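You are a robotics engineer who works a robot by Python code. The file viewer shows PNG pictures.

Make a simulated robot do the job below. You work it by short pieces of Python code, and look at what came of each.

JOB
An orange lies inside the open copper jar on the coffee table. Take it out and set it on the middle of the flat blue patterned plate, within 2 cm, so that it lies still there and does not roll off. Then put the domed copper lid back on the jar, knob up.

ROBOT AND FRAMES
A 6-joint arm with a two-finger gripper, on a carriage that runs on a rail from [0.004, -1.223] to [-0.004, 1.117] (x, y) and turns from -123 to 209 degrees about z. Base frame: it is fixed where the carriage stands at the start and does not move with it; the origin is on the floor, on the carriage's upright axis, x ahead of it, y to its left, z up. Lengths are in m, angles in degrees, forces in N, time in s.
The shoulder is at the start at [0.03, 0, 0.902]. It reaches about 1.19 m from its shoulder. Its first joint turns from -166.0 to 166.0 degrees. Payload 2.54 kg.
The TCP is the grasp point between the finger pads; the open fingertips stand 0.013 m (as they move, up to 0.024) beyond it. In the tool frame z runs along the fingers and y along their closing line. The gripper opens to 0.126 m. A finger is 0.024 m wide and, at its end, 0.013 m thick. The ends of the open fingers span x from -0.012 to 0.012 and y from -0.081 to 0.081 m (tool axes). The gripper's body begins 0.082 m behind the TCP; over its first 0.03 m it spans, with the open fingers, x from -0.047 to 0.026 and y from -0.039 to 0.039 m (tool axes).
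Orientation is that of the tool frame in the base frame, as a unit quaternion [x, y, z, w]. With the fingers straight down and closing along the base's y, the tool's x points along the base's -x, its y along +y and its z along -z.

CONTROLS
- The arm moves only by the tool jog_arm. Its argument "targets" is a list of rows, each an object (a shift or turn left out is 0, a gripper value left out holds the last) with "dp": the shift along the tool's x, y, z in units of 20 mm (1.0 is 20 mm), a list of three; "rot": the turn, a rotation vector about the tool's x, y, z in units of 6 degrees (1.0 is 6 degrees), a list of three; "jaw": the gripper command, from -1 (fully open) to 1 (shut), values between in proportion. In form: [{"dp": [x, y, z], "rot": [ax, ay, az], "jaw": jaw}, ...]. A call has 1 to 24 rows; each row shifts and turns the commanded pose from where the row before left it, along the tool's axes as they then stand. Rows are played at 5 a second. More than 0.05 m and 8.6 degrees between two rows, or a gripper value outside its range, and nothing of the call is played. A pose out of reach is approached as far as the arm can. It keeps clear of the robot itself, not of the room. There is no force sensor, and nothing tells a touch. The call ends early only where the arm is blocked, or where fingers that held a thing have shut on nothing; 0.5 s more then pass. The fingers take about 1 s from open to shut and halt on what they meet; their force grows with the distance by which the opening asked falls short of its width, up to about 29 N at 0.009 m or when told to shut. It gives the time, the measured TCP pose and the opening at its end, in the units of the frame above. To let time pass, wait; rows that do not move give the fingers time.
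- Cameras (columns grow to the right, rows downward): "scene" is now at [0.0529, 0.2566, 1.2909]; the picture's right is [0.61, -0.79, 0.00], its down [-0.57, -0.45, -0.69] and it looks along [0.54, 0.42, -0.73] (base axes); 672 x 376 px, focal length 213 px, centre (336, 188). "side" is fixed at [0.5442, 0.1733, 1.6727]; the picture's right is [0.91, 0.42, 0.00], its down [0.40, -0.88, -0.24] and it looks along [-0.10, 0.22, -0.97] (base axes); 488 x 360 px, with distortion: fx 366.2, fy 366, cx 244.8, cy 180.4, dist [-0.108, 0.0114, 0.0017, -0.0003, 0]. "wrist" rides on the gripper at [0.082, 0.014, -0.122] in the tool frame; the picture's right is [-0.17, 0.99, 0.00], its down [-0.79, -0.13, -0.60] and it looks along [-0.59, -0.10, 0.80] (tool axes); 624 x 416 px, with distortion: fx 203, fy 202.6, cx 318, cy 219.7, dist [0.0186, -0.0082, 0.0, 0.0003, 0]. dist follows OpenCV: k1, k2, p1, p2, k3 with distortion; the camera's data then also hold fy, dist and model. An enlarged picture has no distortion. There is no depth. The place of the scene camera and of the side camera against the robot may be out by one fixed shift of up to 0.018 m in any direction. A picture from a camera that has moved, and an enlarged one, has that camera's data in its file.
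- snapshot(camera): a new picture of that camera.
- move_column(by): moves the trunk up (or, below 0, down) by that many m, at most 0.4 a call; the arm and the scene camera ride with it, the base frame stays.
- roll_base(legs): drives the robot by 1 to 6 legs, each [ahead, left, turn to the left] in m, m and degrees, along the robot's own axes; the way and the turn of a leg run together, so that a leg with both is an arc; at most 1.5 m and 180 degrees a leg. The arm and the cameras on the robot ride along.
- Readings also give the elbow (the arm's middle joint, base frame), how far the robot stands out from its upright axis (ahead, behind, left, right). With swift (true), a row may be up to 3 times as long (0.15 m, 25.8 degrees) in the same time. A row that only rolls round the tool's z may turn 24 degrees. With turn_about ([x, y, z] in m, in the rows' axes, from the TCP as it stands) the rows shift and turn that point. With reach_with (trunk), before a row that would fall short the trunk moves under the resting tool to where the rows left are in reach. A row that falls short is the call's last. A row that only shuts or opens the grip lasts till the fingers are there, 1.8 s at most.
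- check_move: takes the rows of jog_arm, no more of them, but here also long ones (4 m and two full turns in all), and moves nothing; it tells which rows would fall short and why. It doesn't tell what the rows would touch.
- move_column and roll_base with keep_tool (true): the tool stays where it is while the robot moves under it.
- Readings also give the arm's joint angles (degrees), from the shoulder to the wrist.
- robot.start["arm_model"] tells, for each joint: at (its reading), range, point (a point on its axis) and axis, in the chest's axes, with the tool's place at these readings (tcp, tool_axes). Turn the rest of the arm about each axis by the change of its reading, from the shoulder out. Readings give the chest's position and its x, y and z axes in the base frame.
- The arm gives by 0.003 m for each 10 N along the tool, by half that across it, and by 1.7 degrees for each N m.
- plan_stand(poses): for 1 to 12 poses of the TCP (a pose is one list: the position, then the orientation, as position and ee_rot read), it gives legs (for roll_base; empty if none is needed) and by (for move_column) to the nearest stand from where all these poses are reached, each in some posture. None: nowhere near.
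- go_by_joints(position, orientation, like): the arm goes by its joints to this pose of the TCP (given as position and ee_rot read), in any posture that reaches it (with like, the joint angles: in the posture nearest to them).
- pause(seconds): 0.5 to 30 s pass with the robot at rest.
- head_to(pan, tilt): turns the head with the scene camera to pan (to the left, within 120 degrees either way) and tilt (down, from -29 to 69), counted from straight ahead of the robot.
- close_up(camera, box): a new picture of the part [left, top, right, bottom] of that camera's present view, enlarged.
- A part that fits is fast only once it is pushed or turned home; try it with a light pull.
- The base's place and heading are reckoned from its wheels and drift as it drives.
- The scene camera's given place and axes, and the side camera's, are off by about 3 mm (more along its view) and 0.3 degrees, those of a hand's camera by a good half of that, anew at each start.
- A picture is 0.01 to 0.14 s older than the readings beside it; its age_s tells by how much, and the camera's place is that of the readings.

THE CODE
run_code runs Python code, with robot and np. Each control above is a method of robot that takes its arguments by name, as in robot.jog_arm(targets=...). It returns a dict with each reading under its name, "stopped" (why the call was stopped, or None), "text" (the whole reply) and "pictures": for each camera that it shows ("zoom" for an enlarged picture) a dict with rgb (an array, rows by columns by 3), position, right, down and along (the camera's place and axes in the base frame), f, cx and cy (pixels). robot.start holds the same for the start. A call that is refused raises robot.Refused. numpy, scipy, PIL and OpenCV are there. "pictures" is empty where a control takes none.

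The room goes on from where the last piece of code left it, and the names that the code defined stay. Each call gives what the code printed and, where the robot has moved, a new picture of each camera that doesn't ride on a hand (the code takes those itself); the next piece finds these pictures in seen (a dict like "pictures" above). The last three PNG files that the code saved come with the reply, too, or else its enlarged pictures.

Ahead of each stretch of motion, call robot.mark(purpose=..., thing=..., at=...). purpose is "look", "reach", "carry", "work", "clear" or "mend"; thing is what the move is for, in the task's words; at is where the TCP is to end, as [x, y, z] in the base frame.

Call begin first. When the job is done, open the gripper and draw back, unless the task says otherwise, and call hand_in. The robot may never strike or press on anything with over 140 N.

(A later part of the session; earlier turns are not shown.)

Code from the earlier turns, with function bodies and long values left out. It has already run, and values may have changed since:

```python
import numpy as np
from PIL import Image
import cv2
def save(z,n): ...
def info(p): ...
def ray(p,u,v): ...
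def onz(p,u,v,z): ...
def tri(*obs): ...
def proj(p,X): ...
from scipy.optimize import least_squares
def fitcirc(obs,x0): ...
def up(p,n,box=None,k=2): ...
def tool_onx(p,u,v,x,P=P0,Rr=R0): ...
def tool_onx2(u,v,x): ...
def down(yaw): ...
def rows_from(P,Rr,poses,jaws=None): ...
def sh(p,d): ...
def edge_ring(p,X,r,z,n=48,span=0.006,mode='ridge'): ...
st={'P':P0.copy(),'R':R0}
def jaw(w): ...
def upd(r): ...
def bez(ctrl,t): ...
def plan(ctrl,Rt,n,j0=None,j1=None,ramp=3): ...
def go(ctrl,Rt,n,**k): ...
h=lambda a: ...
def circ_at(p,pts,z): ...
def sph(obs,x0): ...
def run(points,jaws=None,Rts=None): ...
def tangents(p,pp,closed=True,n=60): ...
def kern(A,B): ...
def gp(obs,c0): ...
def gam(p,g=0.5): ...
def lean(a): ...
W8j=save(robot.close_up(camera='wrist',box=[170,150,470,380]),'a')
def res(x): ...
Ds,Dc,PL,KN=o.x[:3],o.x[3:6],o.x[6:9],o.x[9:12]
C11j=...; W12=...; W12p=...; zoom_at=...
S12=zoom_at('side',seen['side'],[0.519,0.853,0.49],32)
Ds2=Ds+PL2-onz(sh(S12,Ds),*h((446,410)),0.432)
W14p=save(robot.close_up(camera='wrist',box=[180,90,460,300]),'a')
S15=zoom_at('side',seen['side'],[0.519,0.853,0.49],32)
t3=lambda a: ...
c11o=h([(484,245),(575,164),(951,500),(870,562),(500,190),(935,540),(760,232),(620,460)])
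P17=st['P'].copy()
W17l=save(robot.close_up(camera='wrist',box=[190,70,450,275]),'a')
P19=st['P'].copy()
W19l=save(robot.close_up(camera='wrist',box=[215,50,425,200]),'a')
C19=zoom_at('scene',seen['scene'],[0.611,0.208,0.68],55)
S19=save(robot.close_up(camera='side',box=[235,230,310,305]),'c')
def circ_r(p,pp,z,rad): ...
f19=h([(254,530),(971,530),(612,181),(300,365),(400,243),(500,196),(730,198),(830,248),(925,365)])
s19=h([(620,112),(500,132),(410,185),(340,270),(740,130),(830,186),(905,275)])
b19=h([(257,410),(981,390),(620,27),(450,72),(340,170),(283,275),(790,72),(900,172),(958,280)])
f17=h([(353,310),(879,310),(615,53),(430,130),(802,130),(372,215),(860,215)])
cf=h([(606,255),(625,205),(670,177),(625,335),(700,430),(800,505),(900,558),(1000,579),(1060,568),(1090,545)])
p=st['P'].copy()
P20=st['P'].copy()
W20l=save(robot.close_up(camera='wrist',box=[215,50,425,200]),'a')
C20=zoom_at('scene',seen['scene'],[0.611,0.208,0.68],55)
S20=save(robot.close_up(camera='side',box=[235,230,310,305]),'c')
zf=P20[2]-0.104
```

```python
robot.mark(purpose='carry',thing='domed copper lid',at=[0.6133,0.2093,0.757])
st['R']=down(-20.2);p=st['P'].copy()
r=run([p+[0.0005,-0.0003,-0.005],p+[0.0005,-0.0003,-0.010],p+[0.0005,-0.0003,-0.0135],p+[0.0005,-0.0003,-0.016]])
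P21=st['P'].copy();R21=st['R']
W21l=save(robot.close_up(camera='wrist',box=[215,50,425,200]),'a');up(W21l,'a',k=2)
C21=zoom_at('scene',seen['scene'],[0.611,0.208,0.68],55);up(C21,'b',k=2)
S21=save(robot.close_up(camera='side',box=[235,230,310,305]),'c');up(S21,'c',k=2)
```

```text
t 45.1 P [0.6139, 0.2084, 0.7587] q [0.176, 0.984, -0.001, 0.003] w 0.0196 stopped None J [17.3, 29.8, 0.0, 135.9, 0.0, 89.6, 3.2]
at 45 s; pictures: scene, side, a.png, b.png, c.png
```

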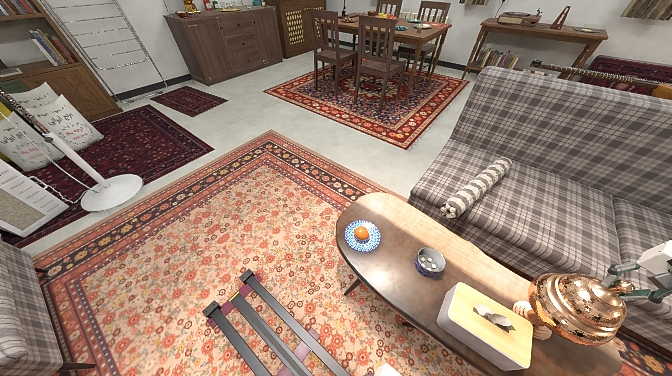

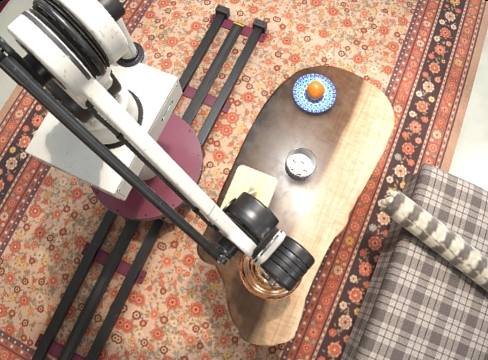

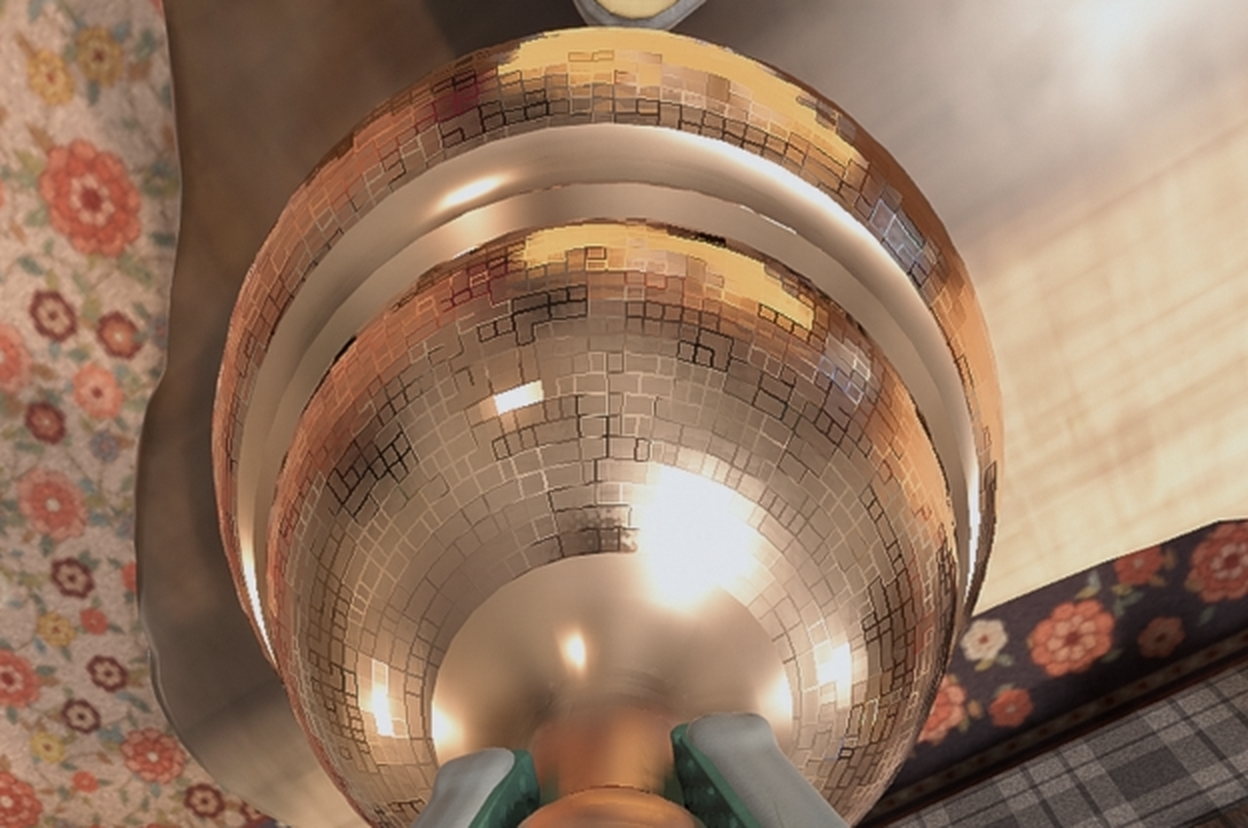

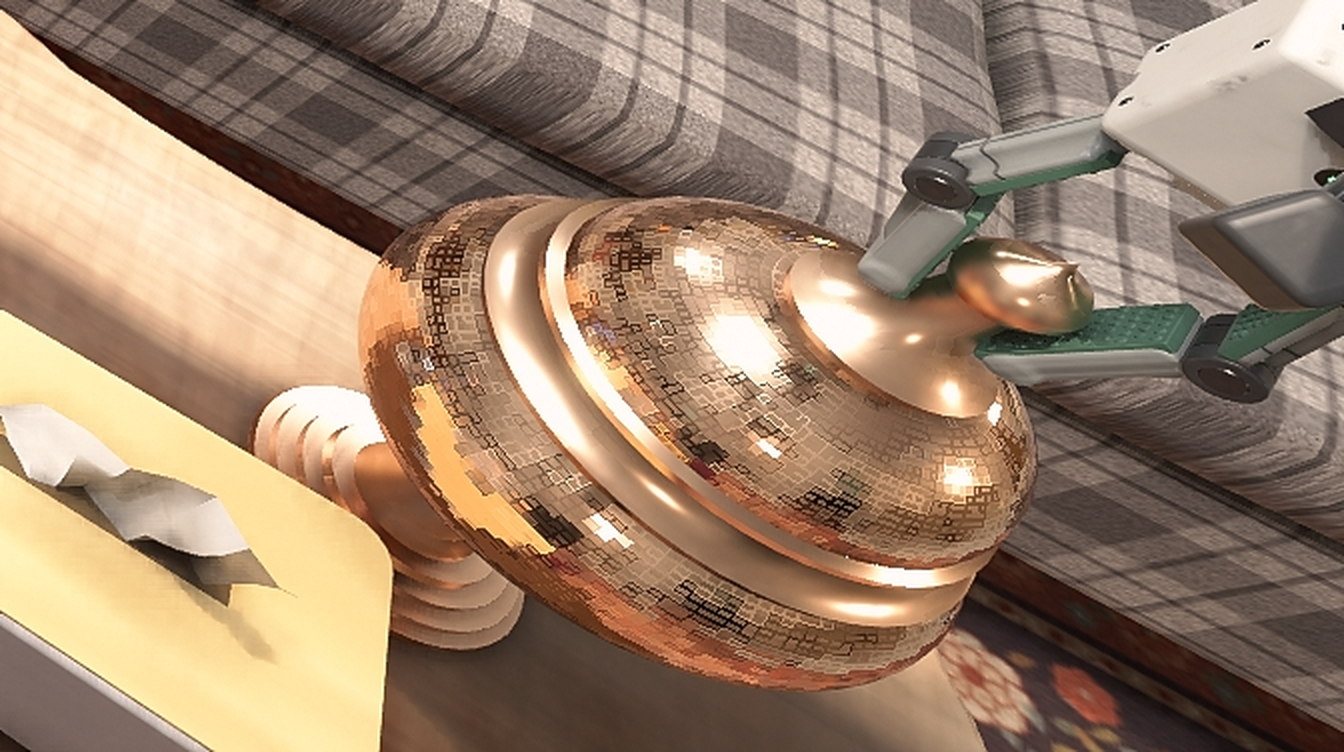

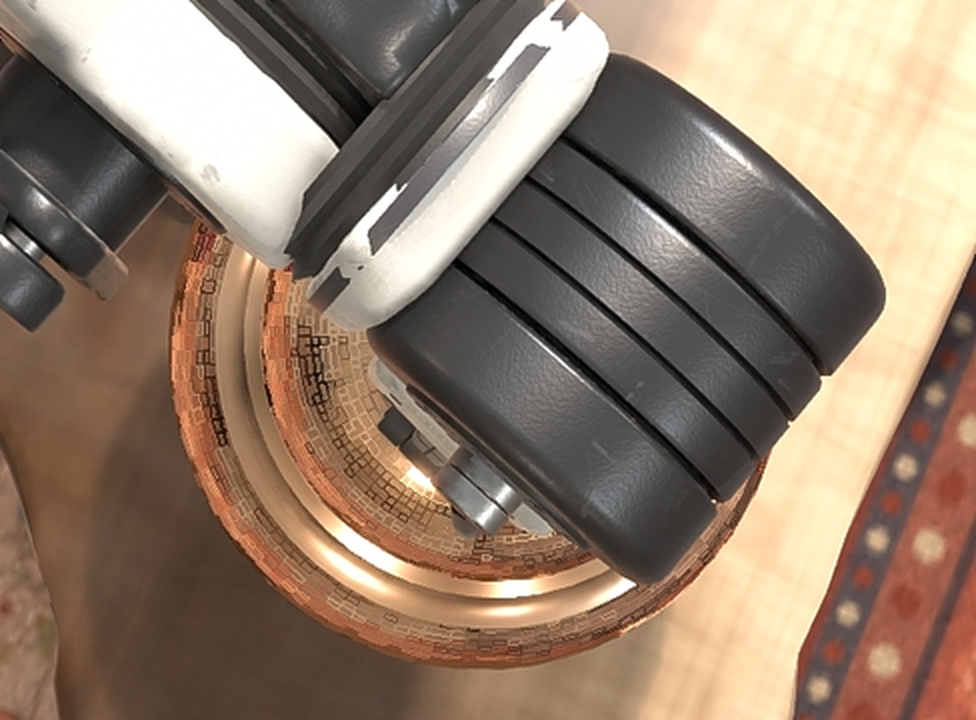

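```python
uv=proj(sh(seen['scene'],Dc),[0.6092,0.2094,0.652])[0]
C22=robot.close_up(camera='scene',box=[float(uv[0]-45),float(uv[1]-30),float(uv[0]+45),float(uv[1]+33)])['pictures']['zoom'];up(C22,'a',k=2)
im=np.array(Image.open('a.png'));a=np.linspace(0,2*np.pi,90)
for rad,z,col in ((0.0712,0.652,(0,255,0)),(0.0712,0.656,(0,0,255))):
    for q in proj(sh(C22,Dc),np.stack([0.6092+rad*np.cos(a),0.2094+rad*np.sin(a),0*a+z],1)): cv2.circle(im,(int(round(q[0]*2+.5)),int(round(q[1]*2+.5))),1,col,-1)
Image.fromarray(im).save('b.png')
up(gam(W14p,0.7),'c',(320,300,520,410),6)
```

```text
at 45 s; pictures: a.png, b.png, c.png
```

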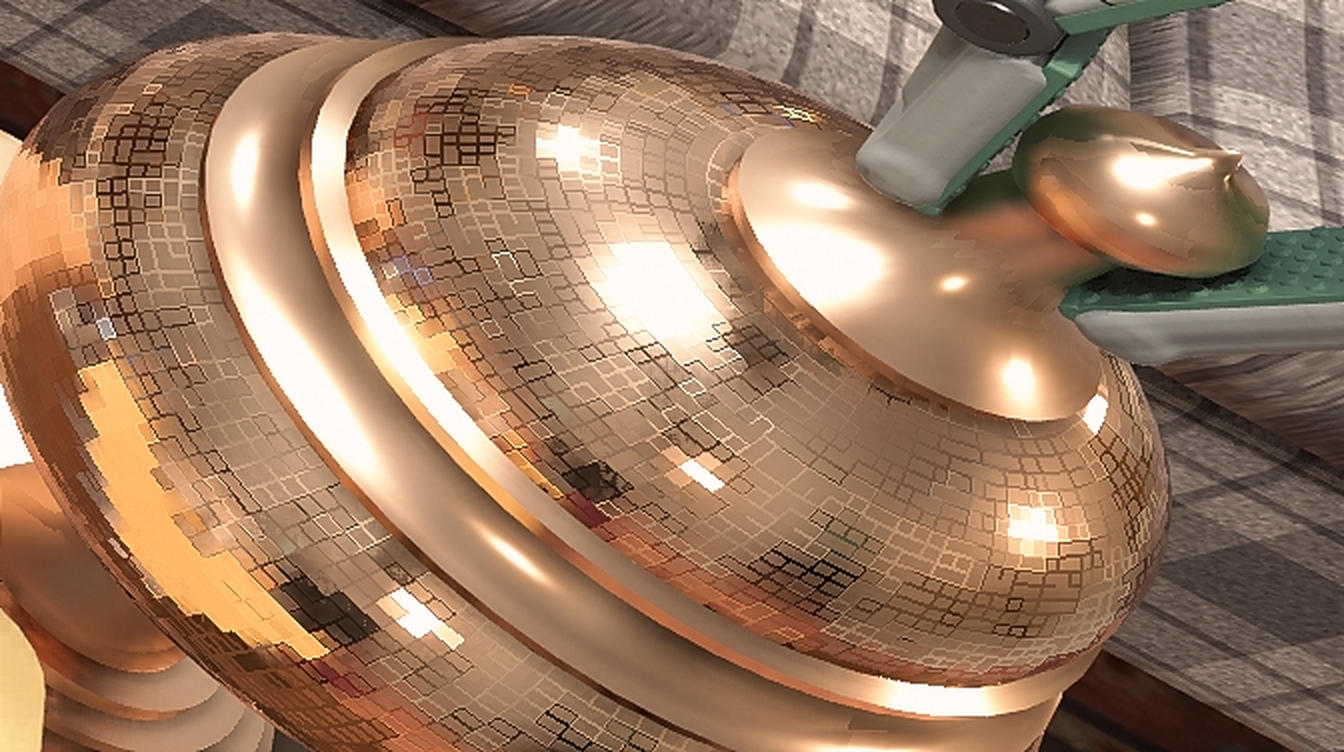

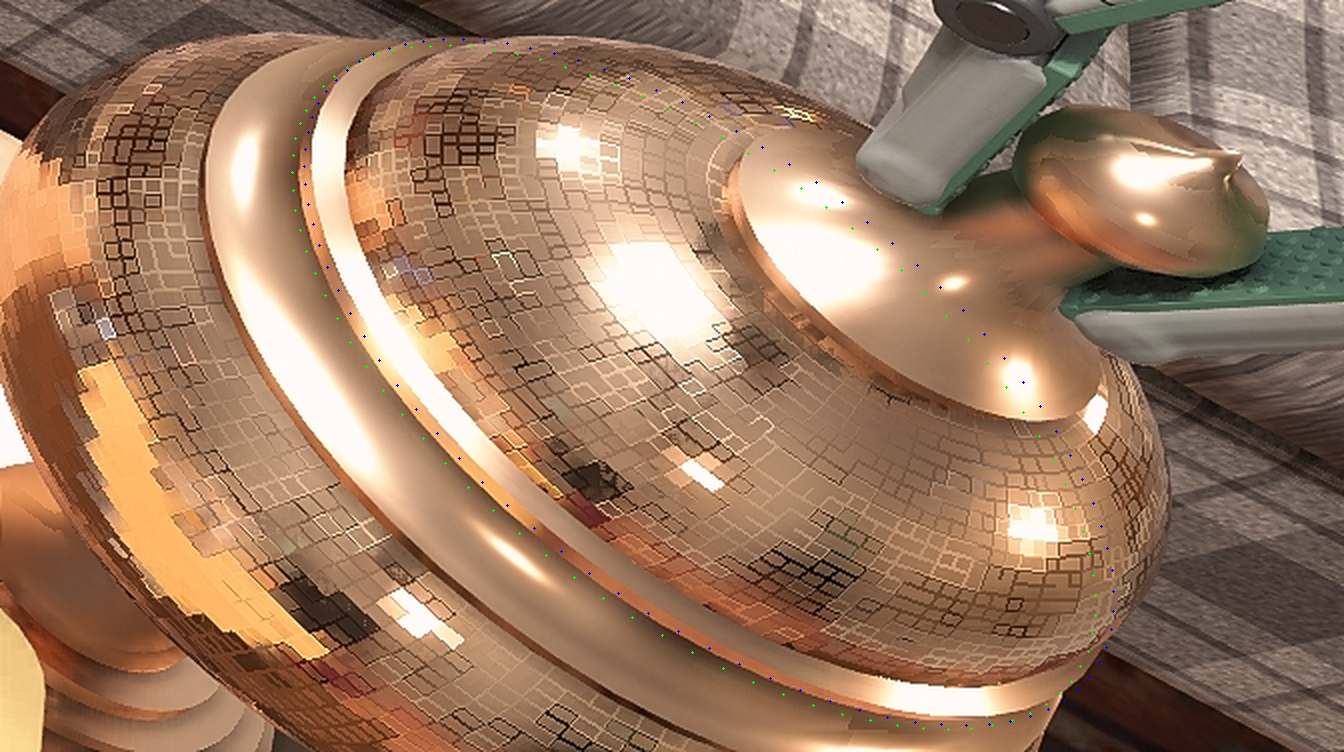

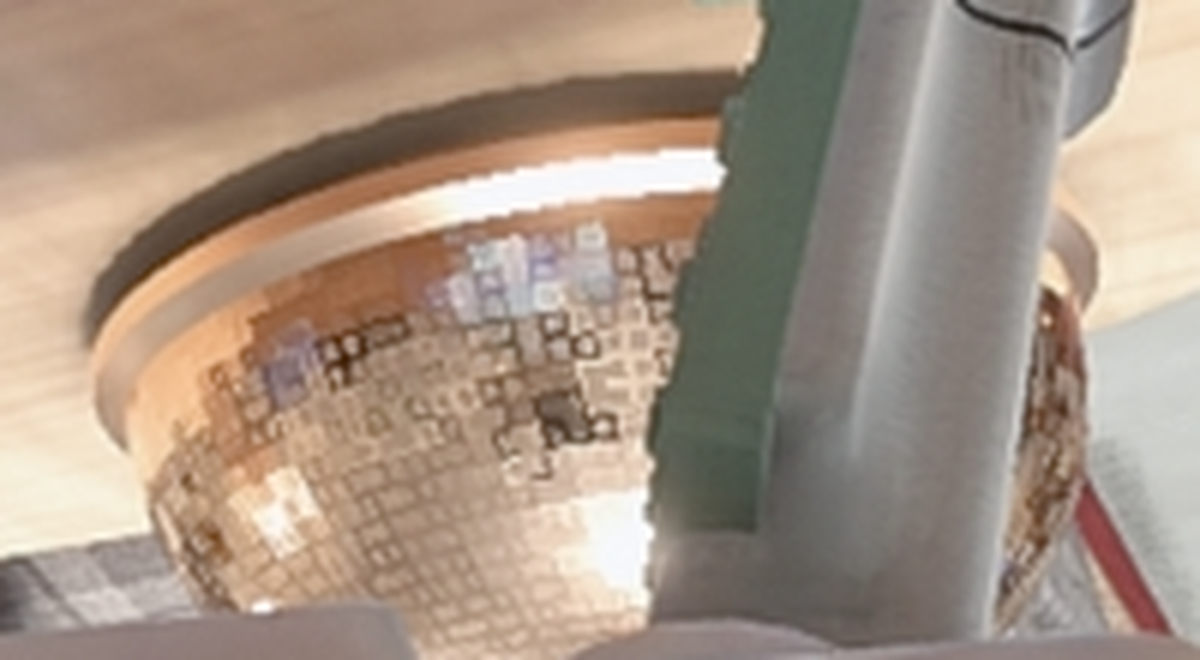

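```python
g6=lambda a:(np.array(a,float)+0.5)/6-0.5+[320,300]
low=g6([(97,360),(130,315),(200,262),(300,207),(420,161),(550,130),(700,115),(1075,200),(1097,250)])
shd=g6([(84,325),(105,275),(170,215),(300,150),(450,102),(600,75),(730,70)])
def zfit(p,pp,c,rad):
    o=least_squares(lambda x:[np.hypot(*(onz(p,a,b,x[0])[:2]-c))-rad for a,b in pp],[p['position'][2]-0.1]);return o.x.round(4),np.abs(o.fun).max().round(4)
for rad in (0.071,0.072): print('flange low edge on table',rad,zfit(W14p,low[1:7],[0.7555,0.828],rad),'shadow',zfit(W14p,shd[3:],[0.7555,0.828],rad))
print('rim from low view',zfit(W8j,[(50,368),(200,354),(320,348),(450,341),(560,337)],[0.6142,0.2082],0.0663),W8j['position'])
# table height from the sharp corner of its outline
print('table',tri((sh(S12,Ds2),*h((336,122))),(W12,228,35)),tri((sh(S15,Ds2),*h((532,83))),(W12p,*h((1160,68)))))
from scipy.ndimage import map_coordinates
def unwrap(p,c,z,r0,r1,a0,a1,n):
    A,Rr=np.meshgrid(np.radians(np.linspace(a0,a1,1200)),np.linspace(r0,r1,301))
    uv=proj(p,np.stack([c[0]+Rr*np.cos(A),c[1]+Rr*np.sin(A),0*A+z],-1).reshape(-1,3))
    im=np.stack([map_coordinates(p['rgb'][...,k].astype(float),[uv[:,1],uv[:,0]],order=3) for k in range(3)],-1).reshape(301,1200,3).clip(0,255).astype(np.uint8)
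    im[::50,::8]=(0,255,0);return im
Image.fromarray(np.vstack([unwrap(sh(p,Dc),[0.6092,0.2094],0.652,0.055,0.085,-38,322,0) for p in (C11j,C22,C20)])).save('a.png')
print(info(C11j),info(C22))
```

```text
flange low edge on table 0.071 (array([0.4347]), np.float64(0.0025)) shadow (array([0.4279]), np.float64(0.0007))
flange low edge on table 0.072 (array([0.4352]), np.float64(0.0027)) shadow (array([0.4284]), np.float64(0.0008))
rim from low view (array([0.6481]), np.float64(0.035)) [0.5893 0.3011 0.6573]
table (array([0.43599222, 0.86275011, 0.55864484]), [np.float64(0.01813255222735505), np.float64(0.01813255222735503)]) (array([0.50622763, 0.97516834, 0.4565476 ]), [np.float64(0.011660685688116517), np.float64(0.011660685688116543)])
{'position': array([0.05  , 0.6436, 1.2909]), 'right': array([ 0.6184, -0.7858,  0.    ]), 'down': array([-0.5714, -0.4496, -0.6866]), 'along': array([ 0.5395,  0.4246, -0.7271]), 'f': 799.5, 'cx': -584.8, 'cy': -248.2, 'age_s': 0.02} {'position': array([0.0496, 0.6442, 1.2911]), 'right': array([ 6.184e-01, -7.859e-01,  2.000e-04]), 'down': array([-0.5711, -0.4496, -0.6868]), 'along': array([ 0.5398,  0.4246, -0.7268]), 'f': 1269.0, 'cx': -1152.5, 'cy': -492.4, 'age_s': 0.042}
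at 45 s; pictures: a.png
```

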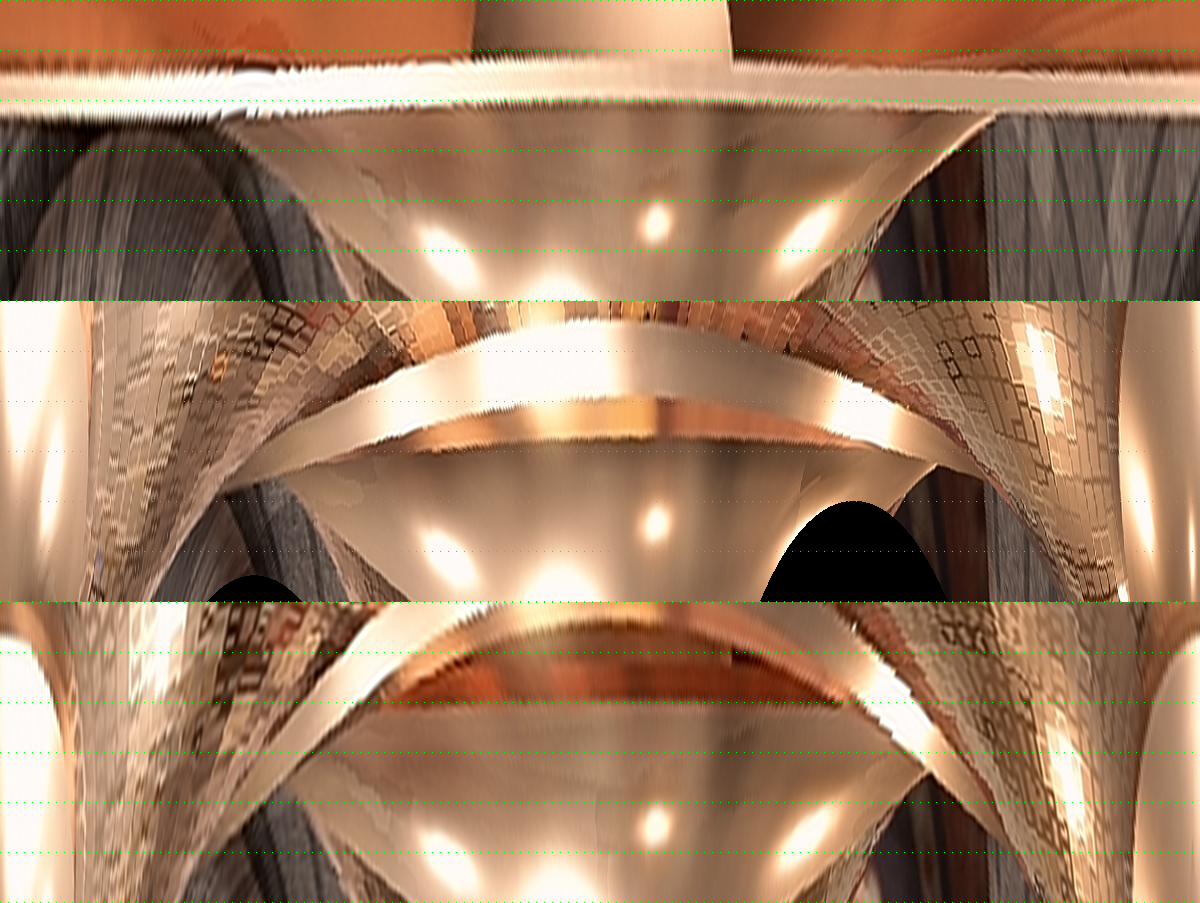

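```python
robot.mark(purpose='work',thing='domed copper lid',at=[0.6139,0.2084,0.757])
r=robot.jog_arm(targets=[{'dp':[0,0,0.15]},{'dp':[0,0,0.10]}]);upd(r)
C23=robot.close_up(camera='scene',box=[float(uv[0]-45),float(uv[1]-30),float(uv[0]+45),float(uv[1]+33)])['pictures']['zoom'];up(C23,'b',k=2)
Image.fromarray(np.vstack([unwrap(sh(p,Dc),[0.6092,0.2094],0.652,0.055,0.085,-38,322,0) for p in (C22,C23)])).save('a.png')
```

```text
t 45.7 P [0.6138, 0.2084, 0.7586] q [0.176, 0.984, -0.001, 0.004] w 0.0196 stopped None J [17.4, 29.9, 0.0, 136.0, 0.0, 89.6, 3.2]
at 46 s; pictures: scene, side, b.png, a.png
```

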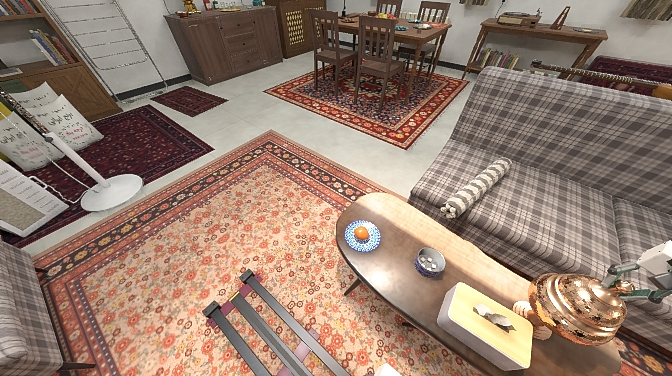

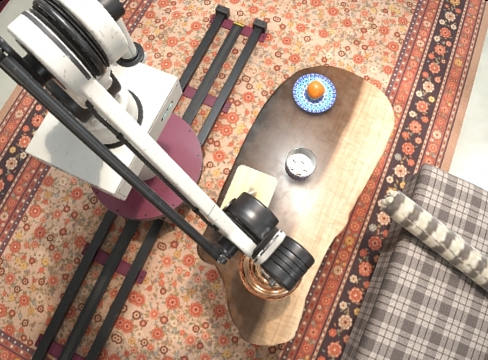

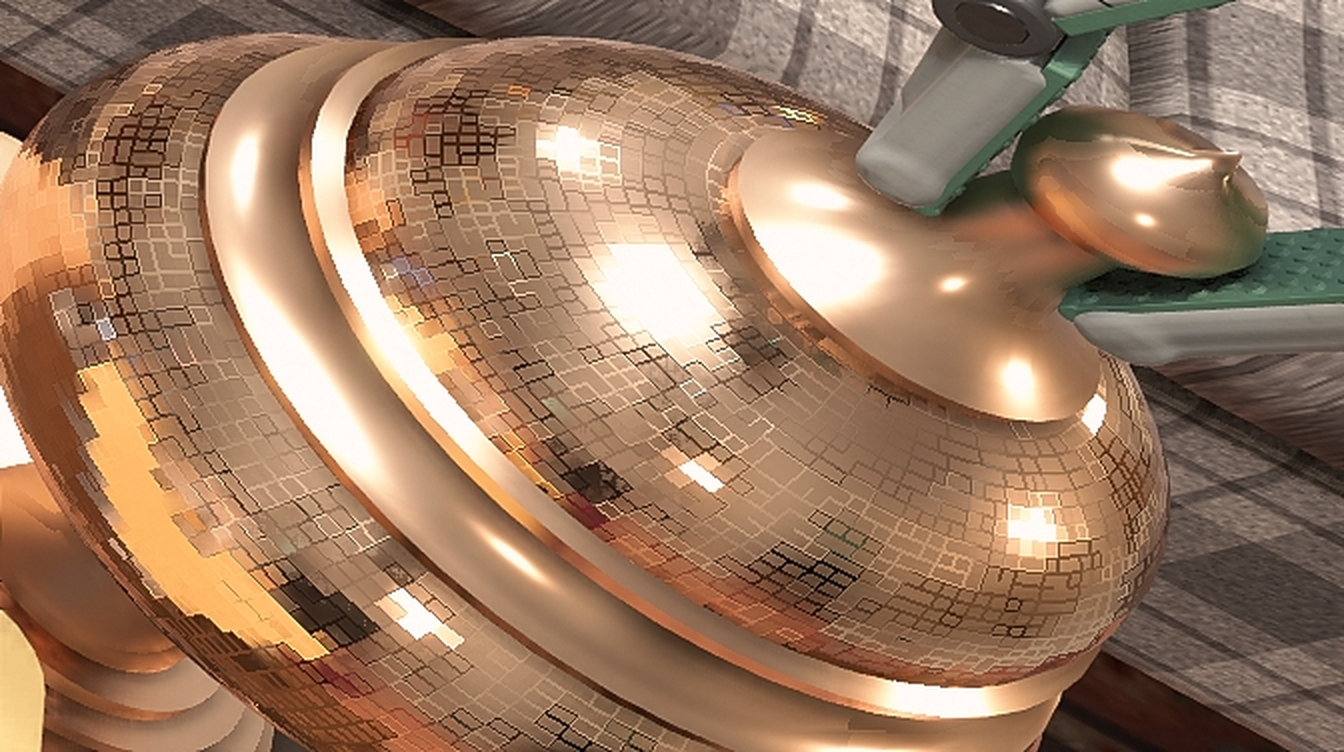

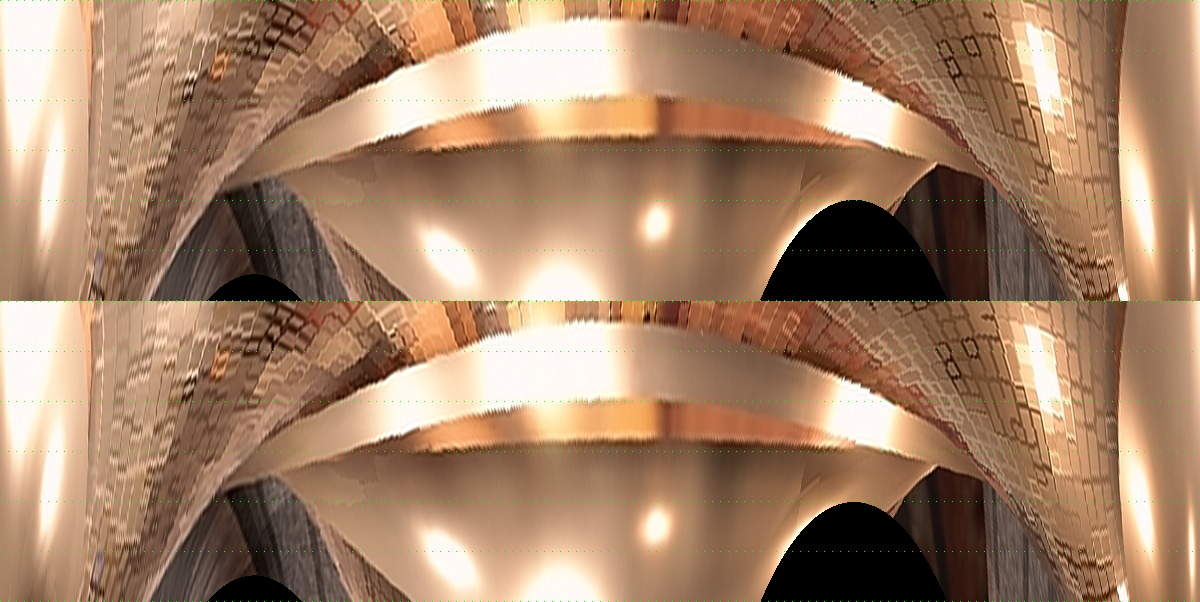

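```python
robot.mark(purpose='clear',thing='domed copper lid',at=[0.52,0.30,0.92])
st['R']=down(-20.2);p=st['P'].copy();st['P']=p+[0,0,-0.0098]
pts_=[p+[0,0,-0.004],p,p,p+[0,0,0.010],p+[0,0,0.032],p+[0,0,0.062],p+[-0.008,0.008,0.095],p+[-0.028,0.028,0.124],p+[-0.056,0.056,0.145],p+[-0.081,0.080,0.157],p+[-0.094,0.092,0.161]]
r=run(pts_,[None,None,jaw(0.06),jaw(0.075),jaw(0.095),jaw(0.115),-1,None,None,None,None])
robot.snapshot(camera='side')
Sa=save(robot.close_up(camera='side',box=[235,230,310,305]),'a');up(Sa,'a',k=2)
Sb=zoom_at('side',seen['side'],[0.519,0.853,0.49],32);up(Sb,'b',k=2)
Cc=zoom_at('scene',seen['scene'],[0.611,0.208,0.68],55);up(Cc,'c',k=2)
```

```text
t 48.7 P [0.5184, 0.3006, 0.9205] q [0.174, 0.985, -0.001, 0.004] w 0.1248 stopped None J [10.3, 3.8, 0.0, 117.8, -0.2, 89.5, 10.2]
at 49 s; pictures: scene, side, a.png, b.png, c.png
```

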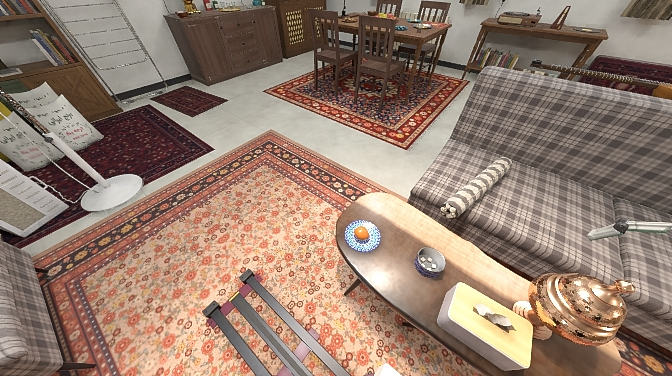

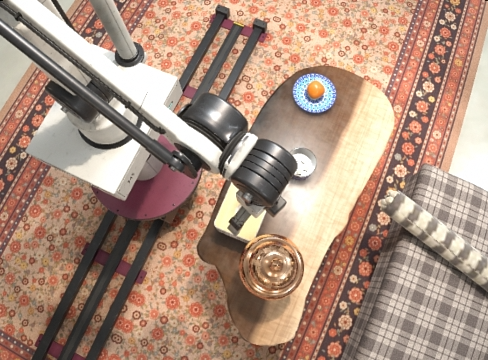

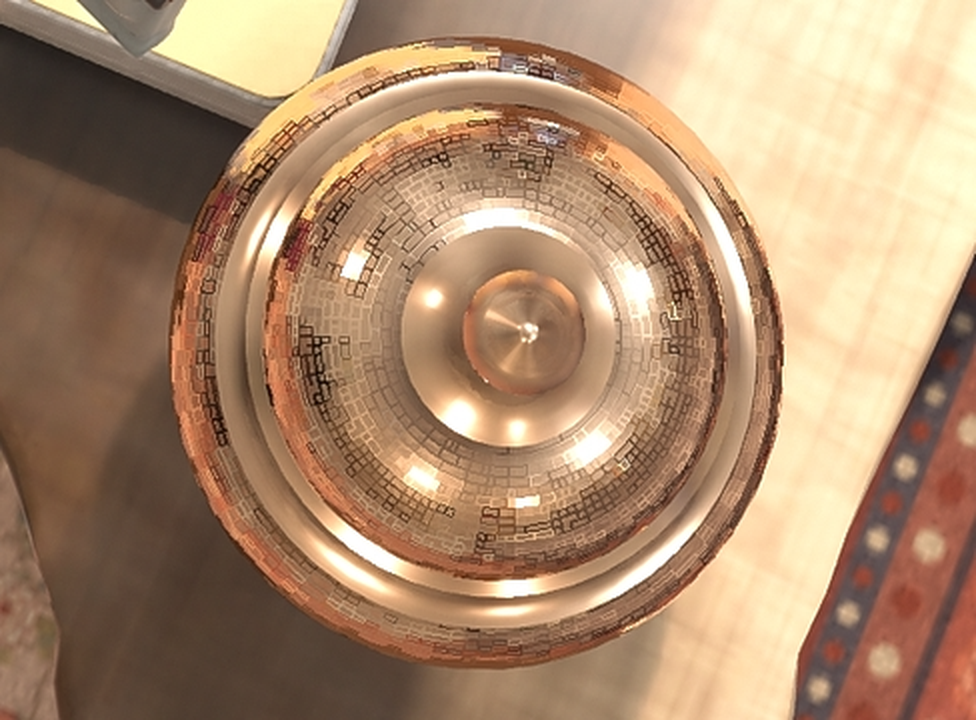

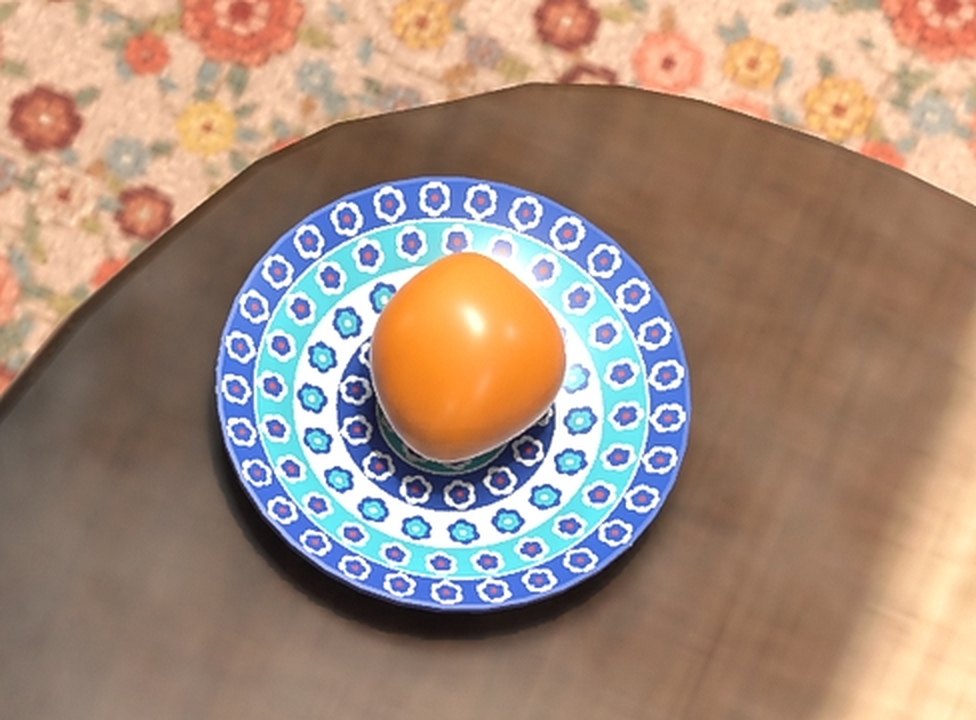

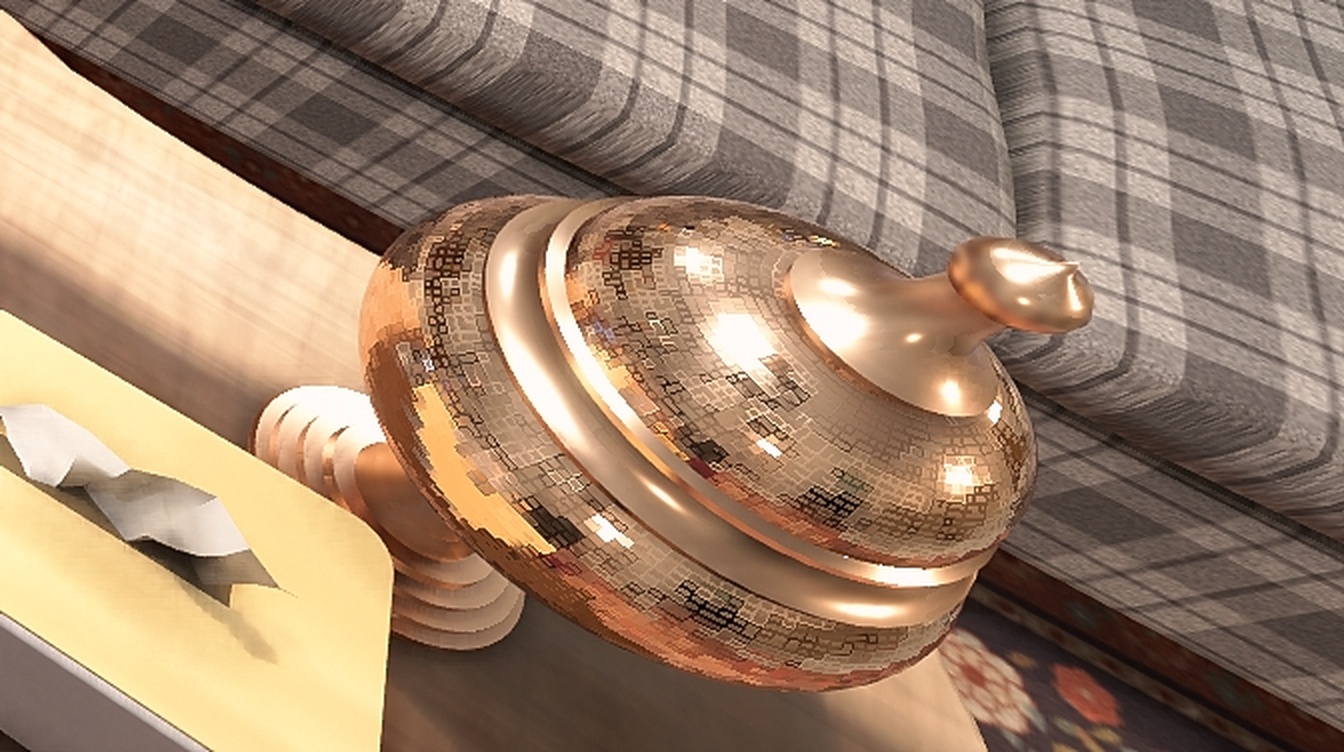

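Request:
hand_in()

```text
Handed in.
```

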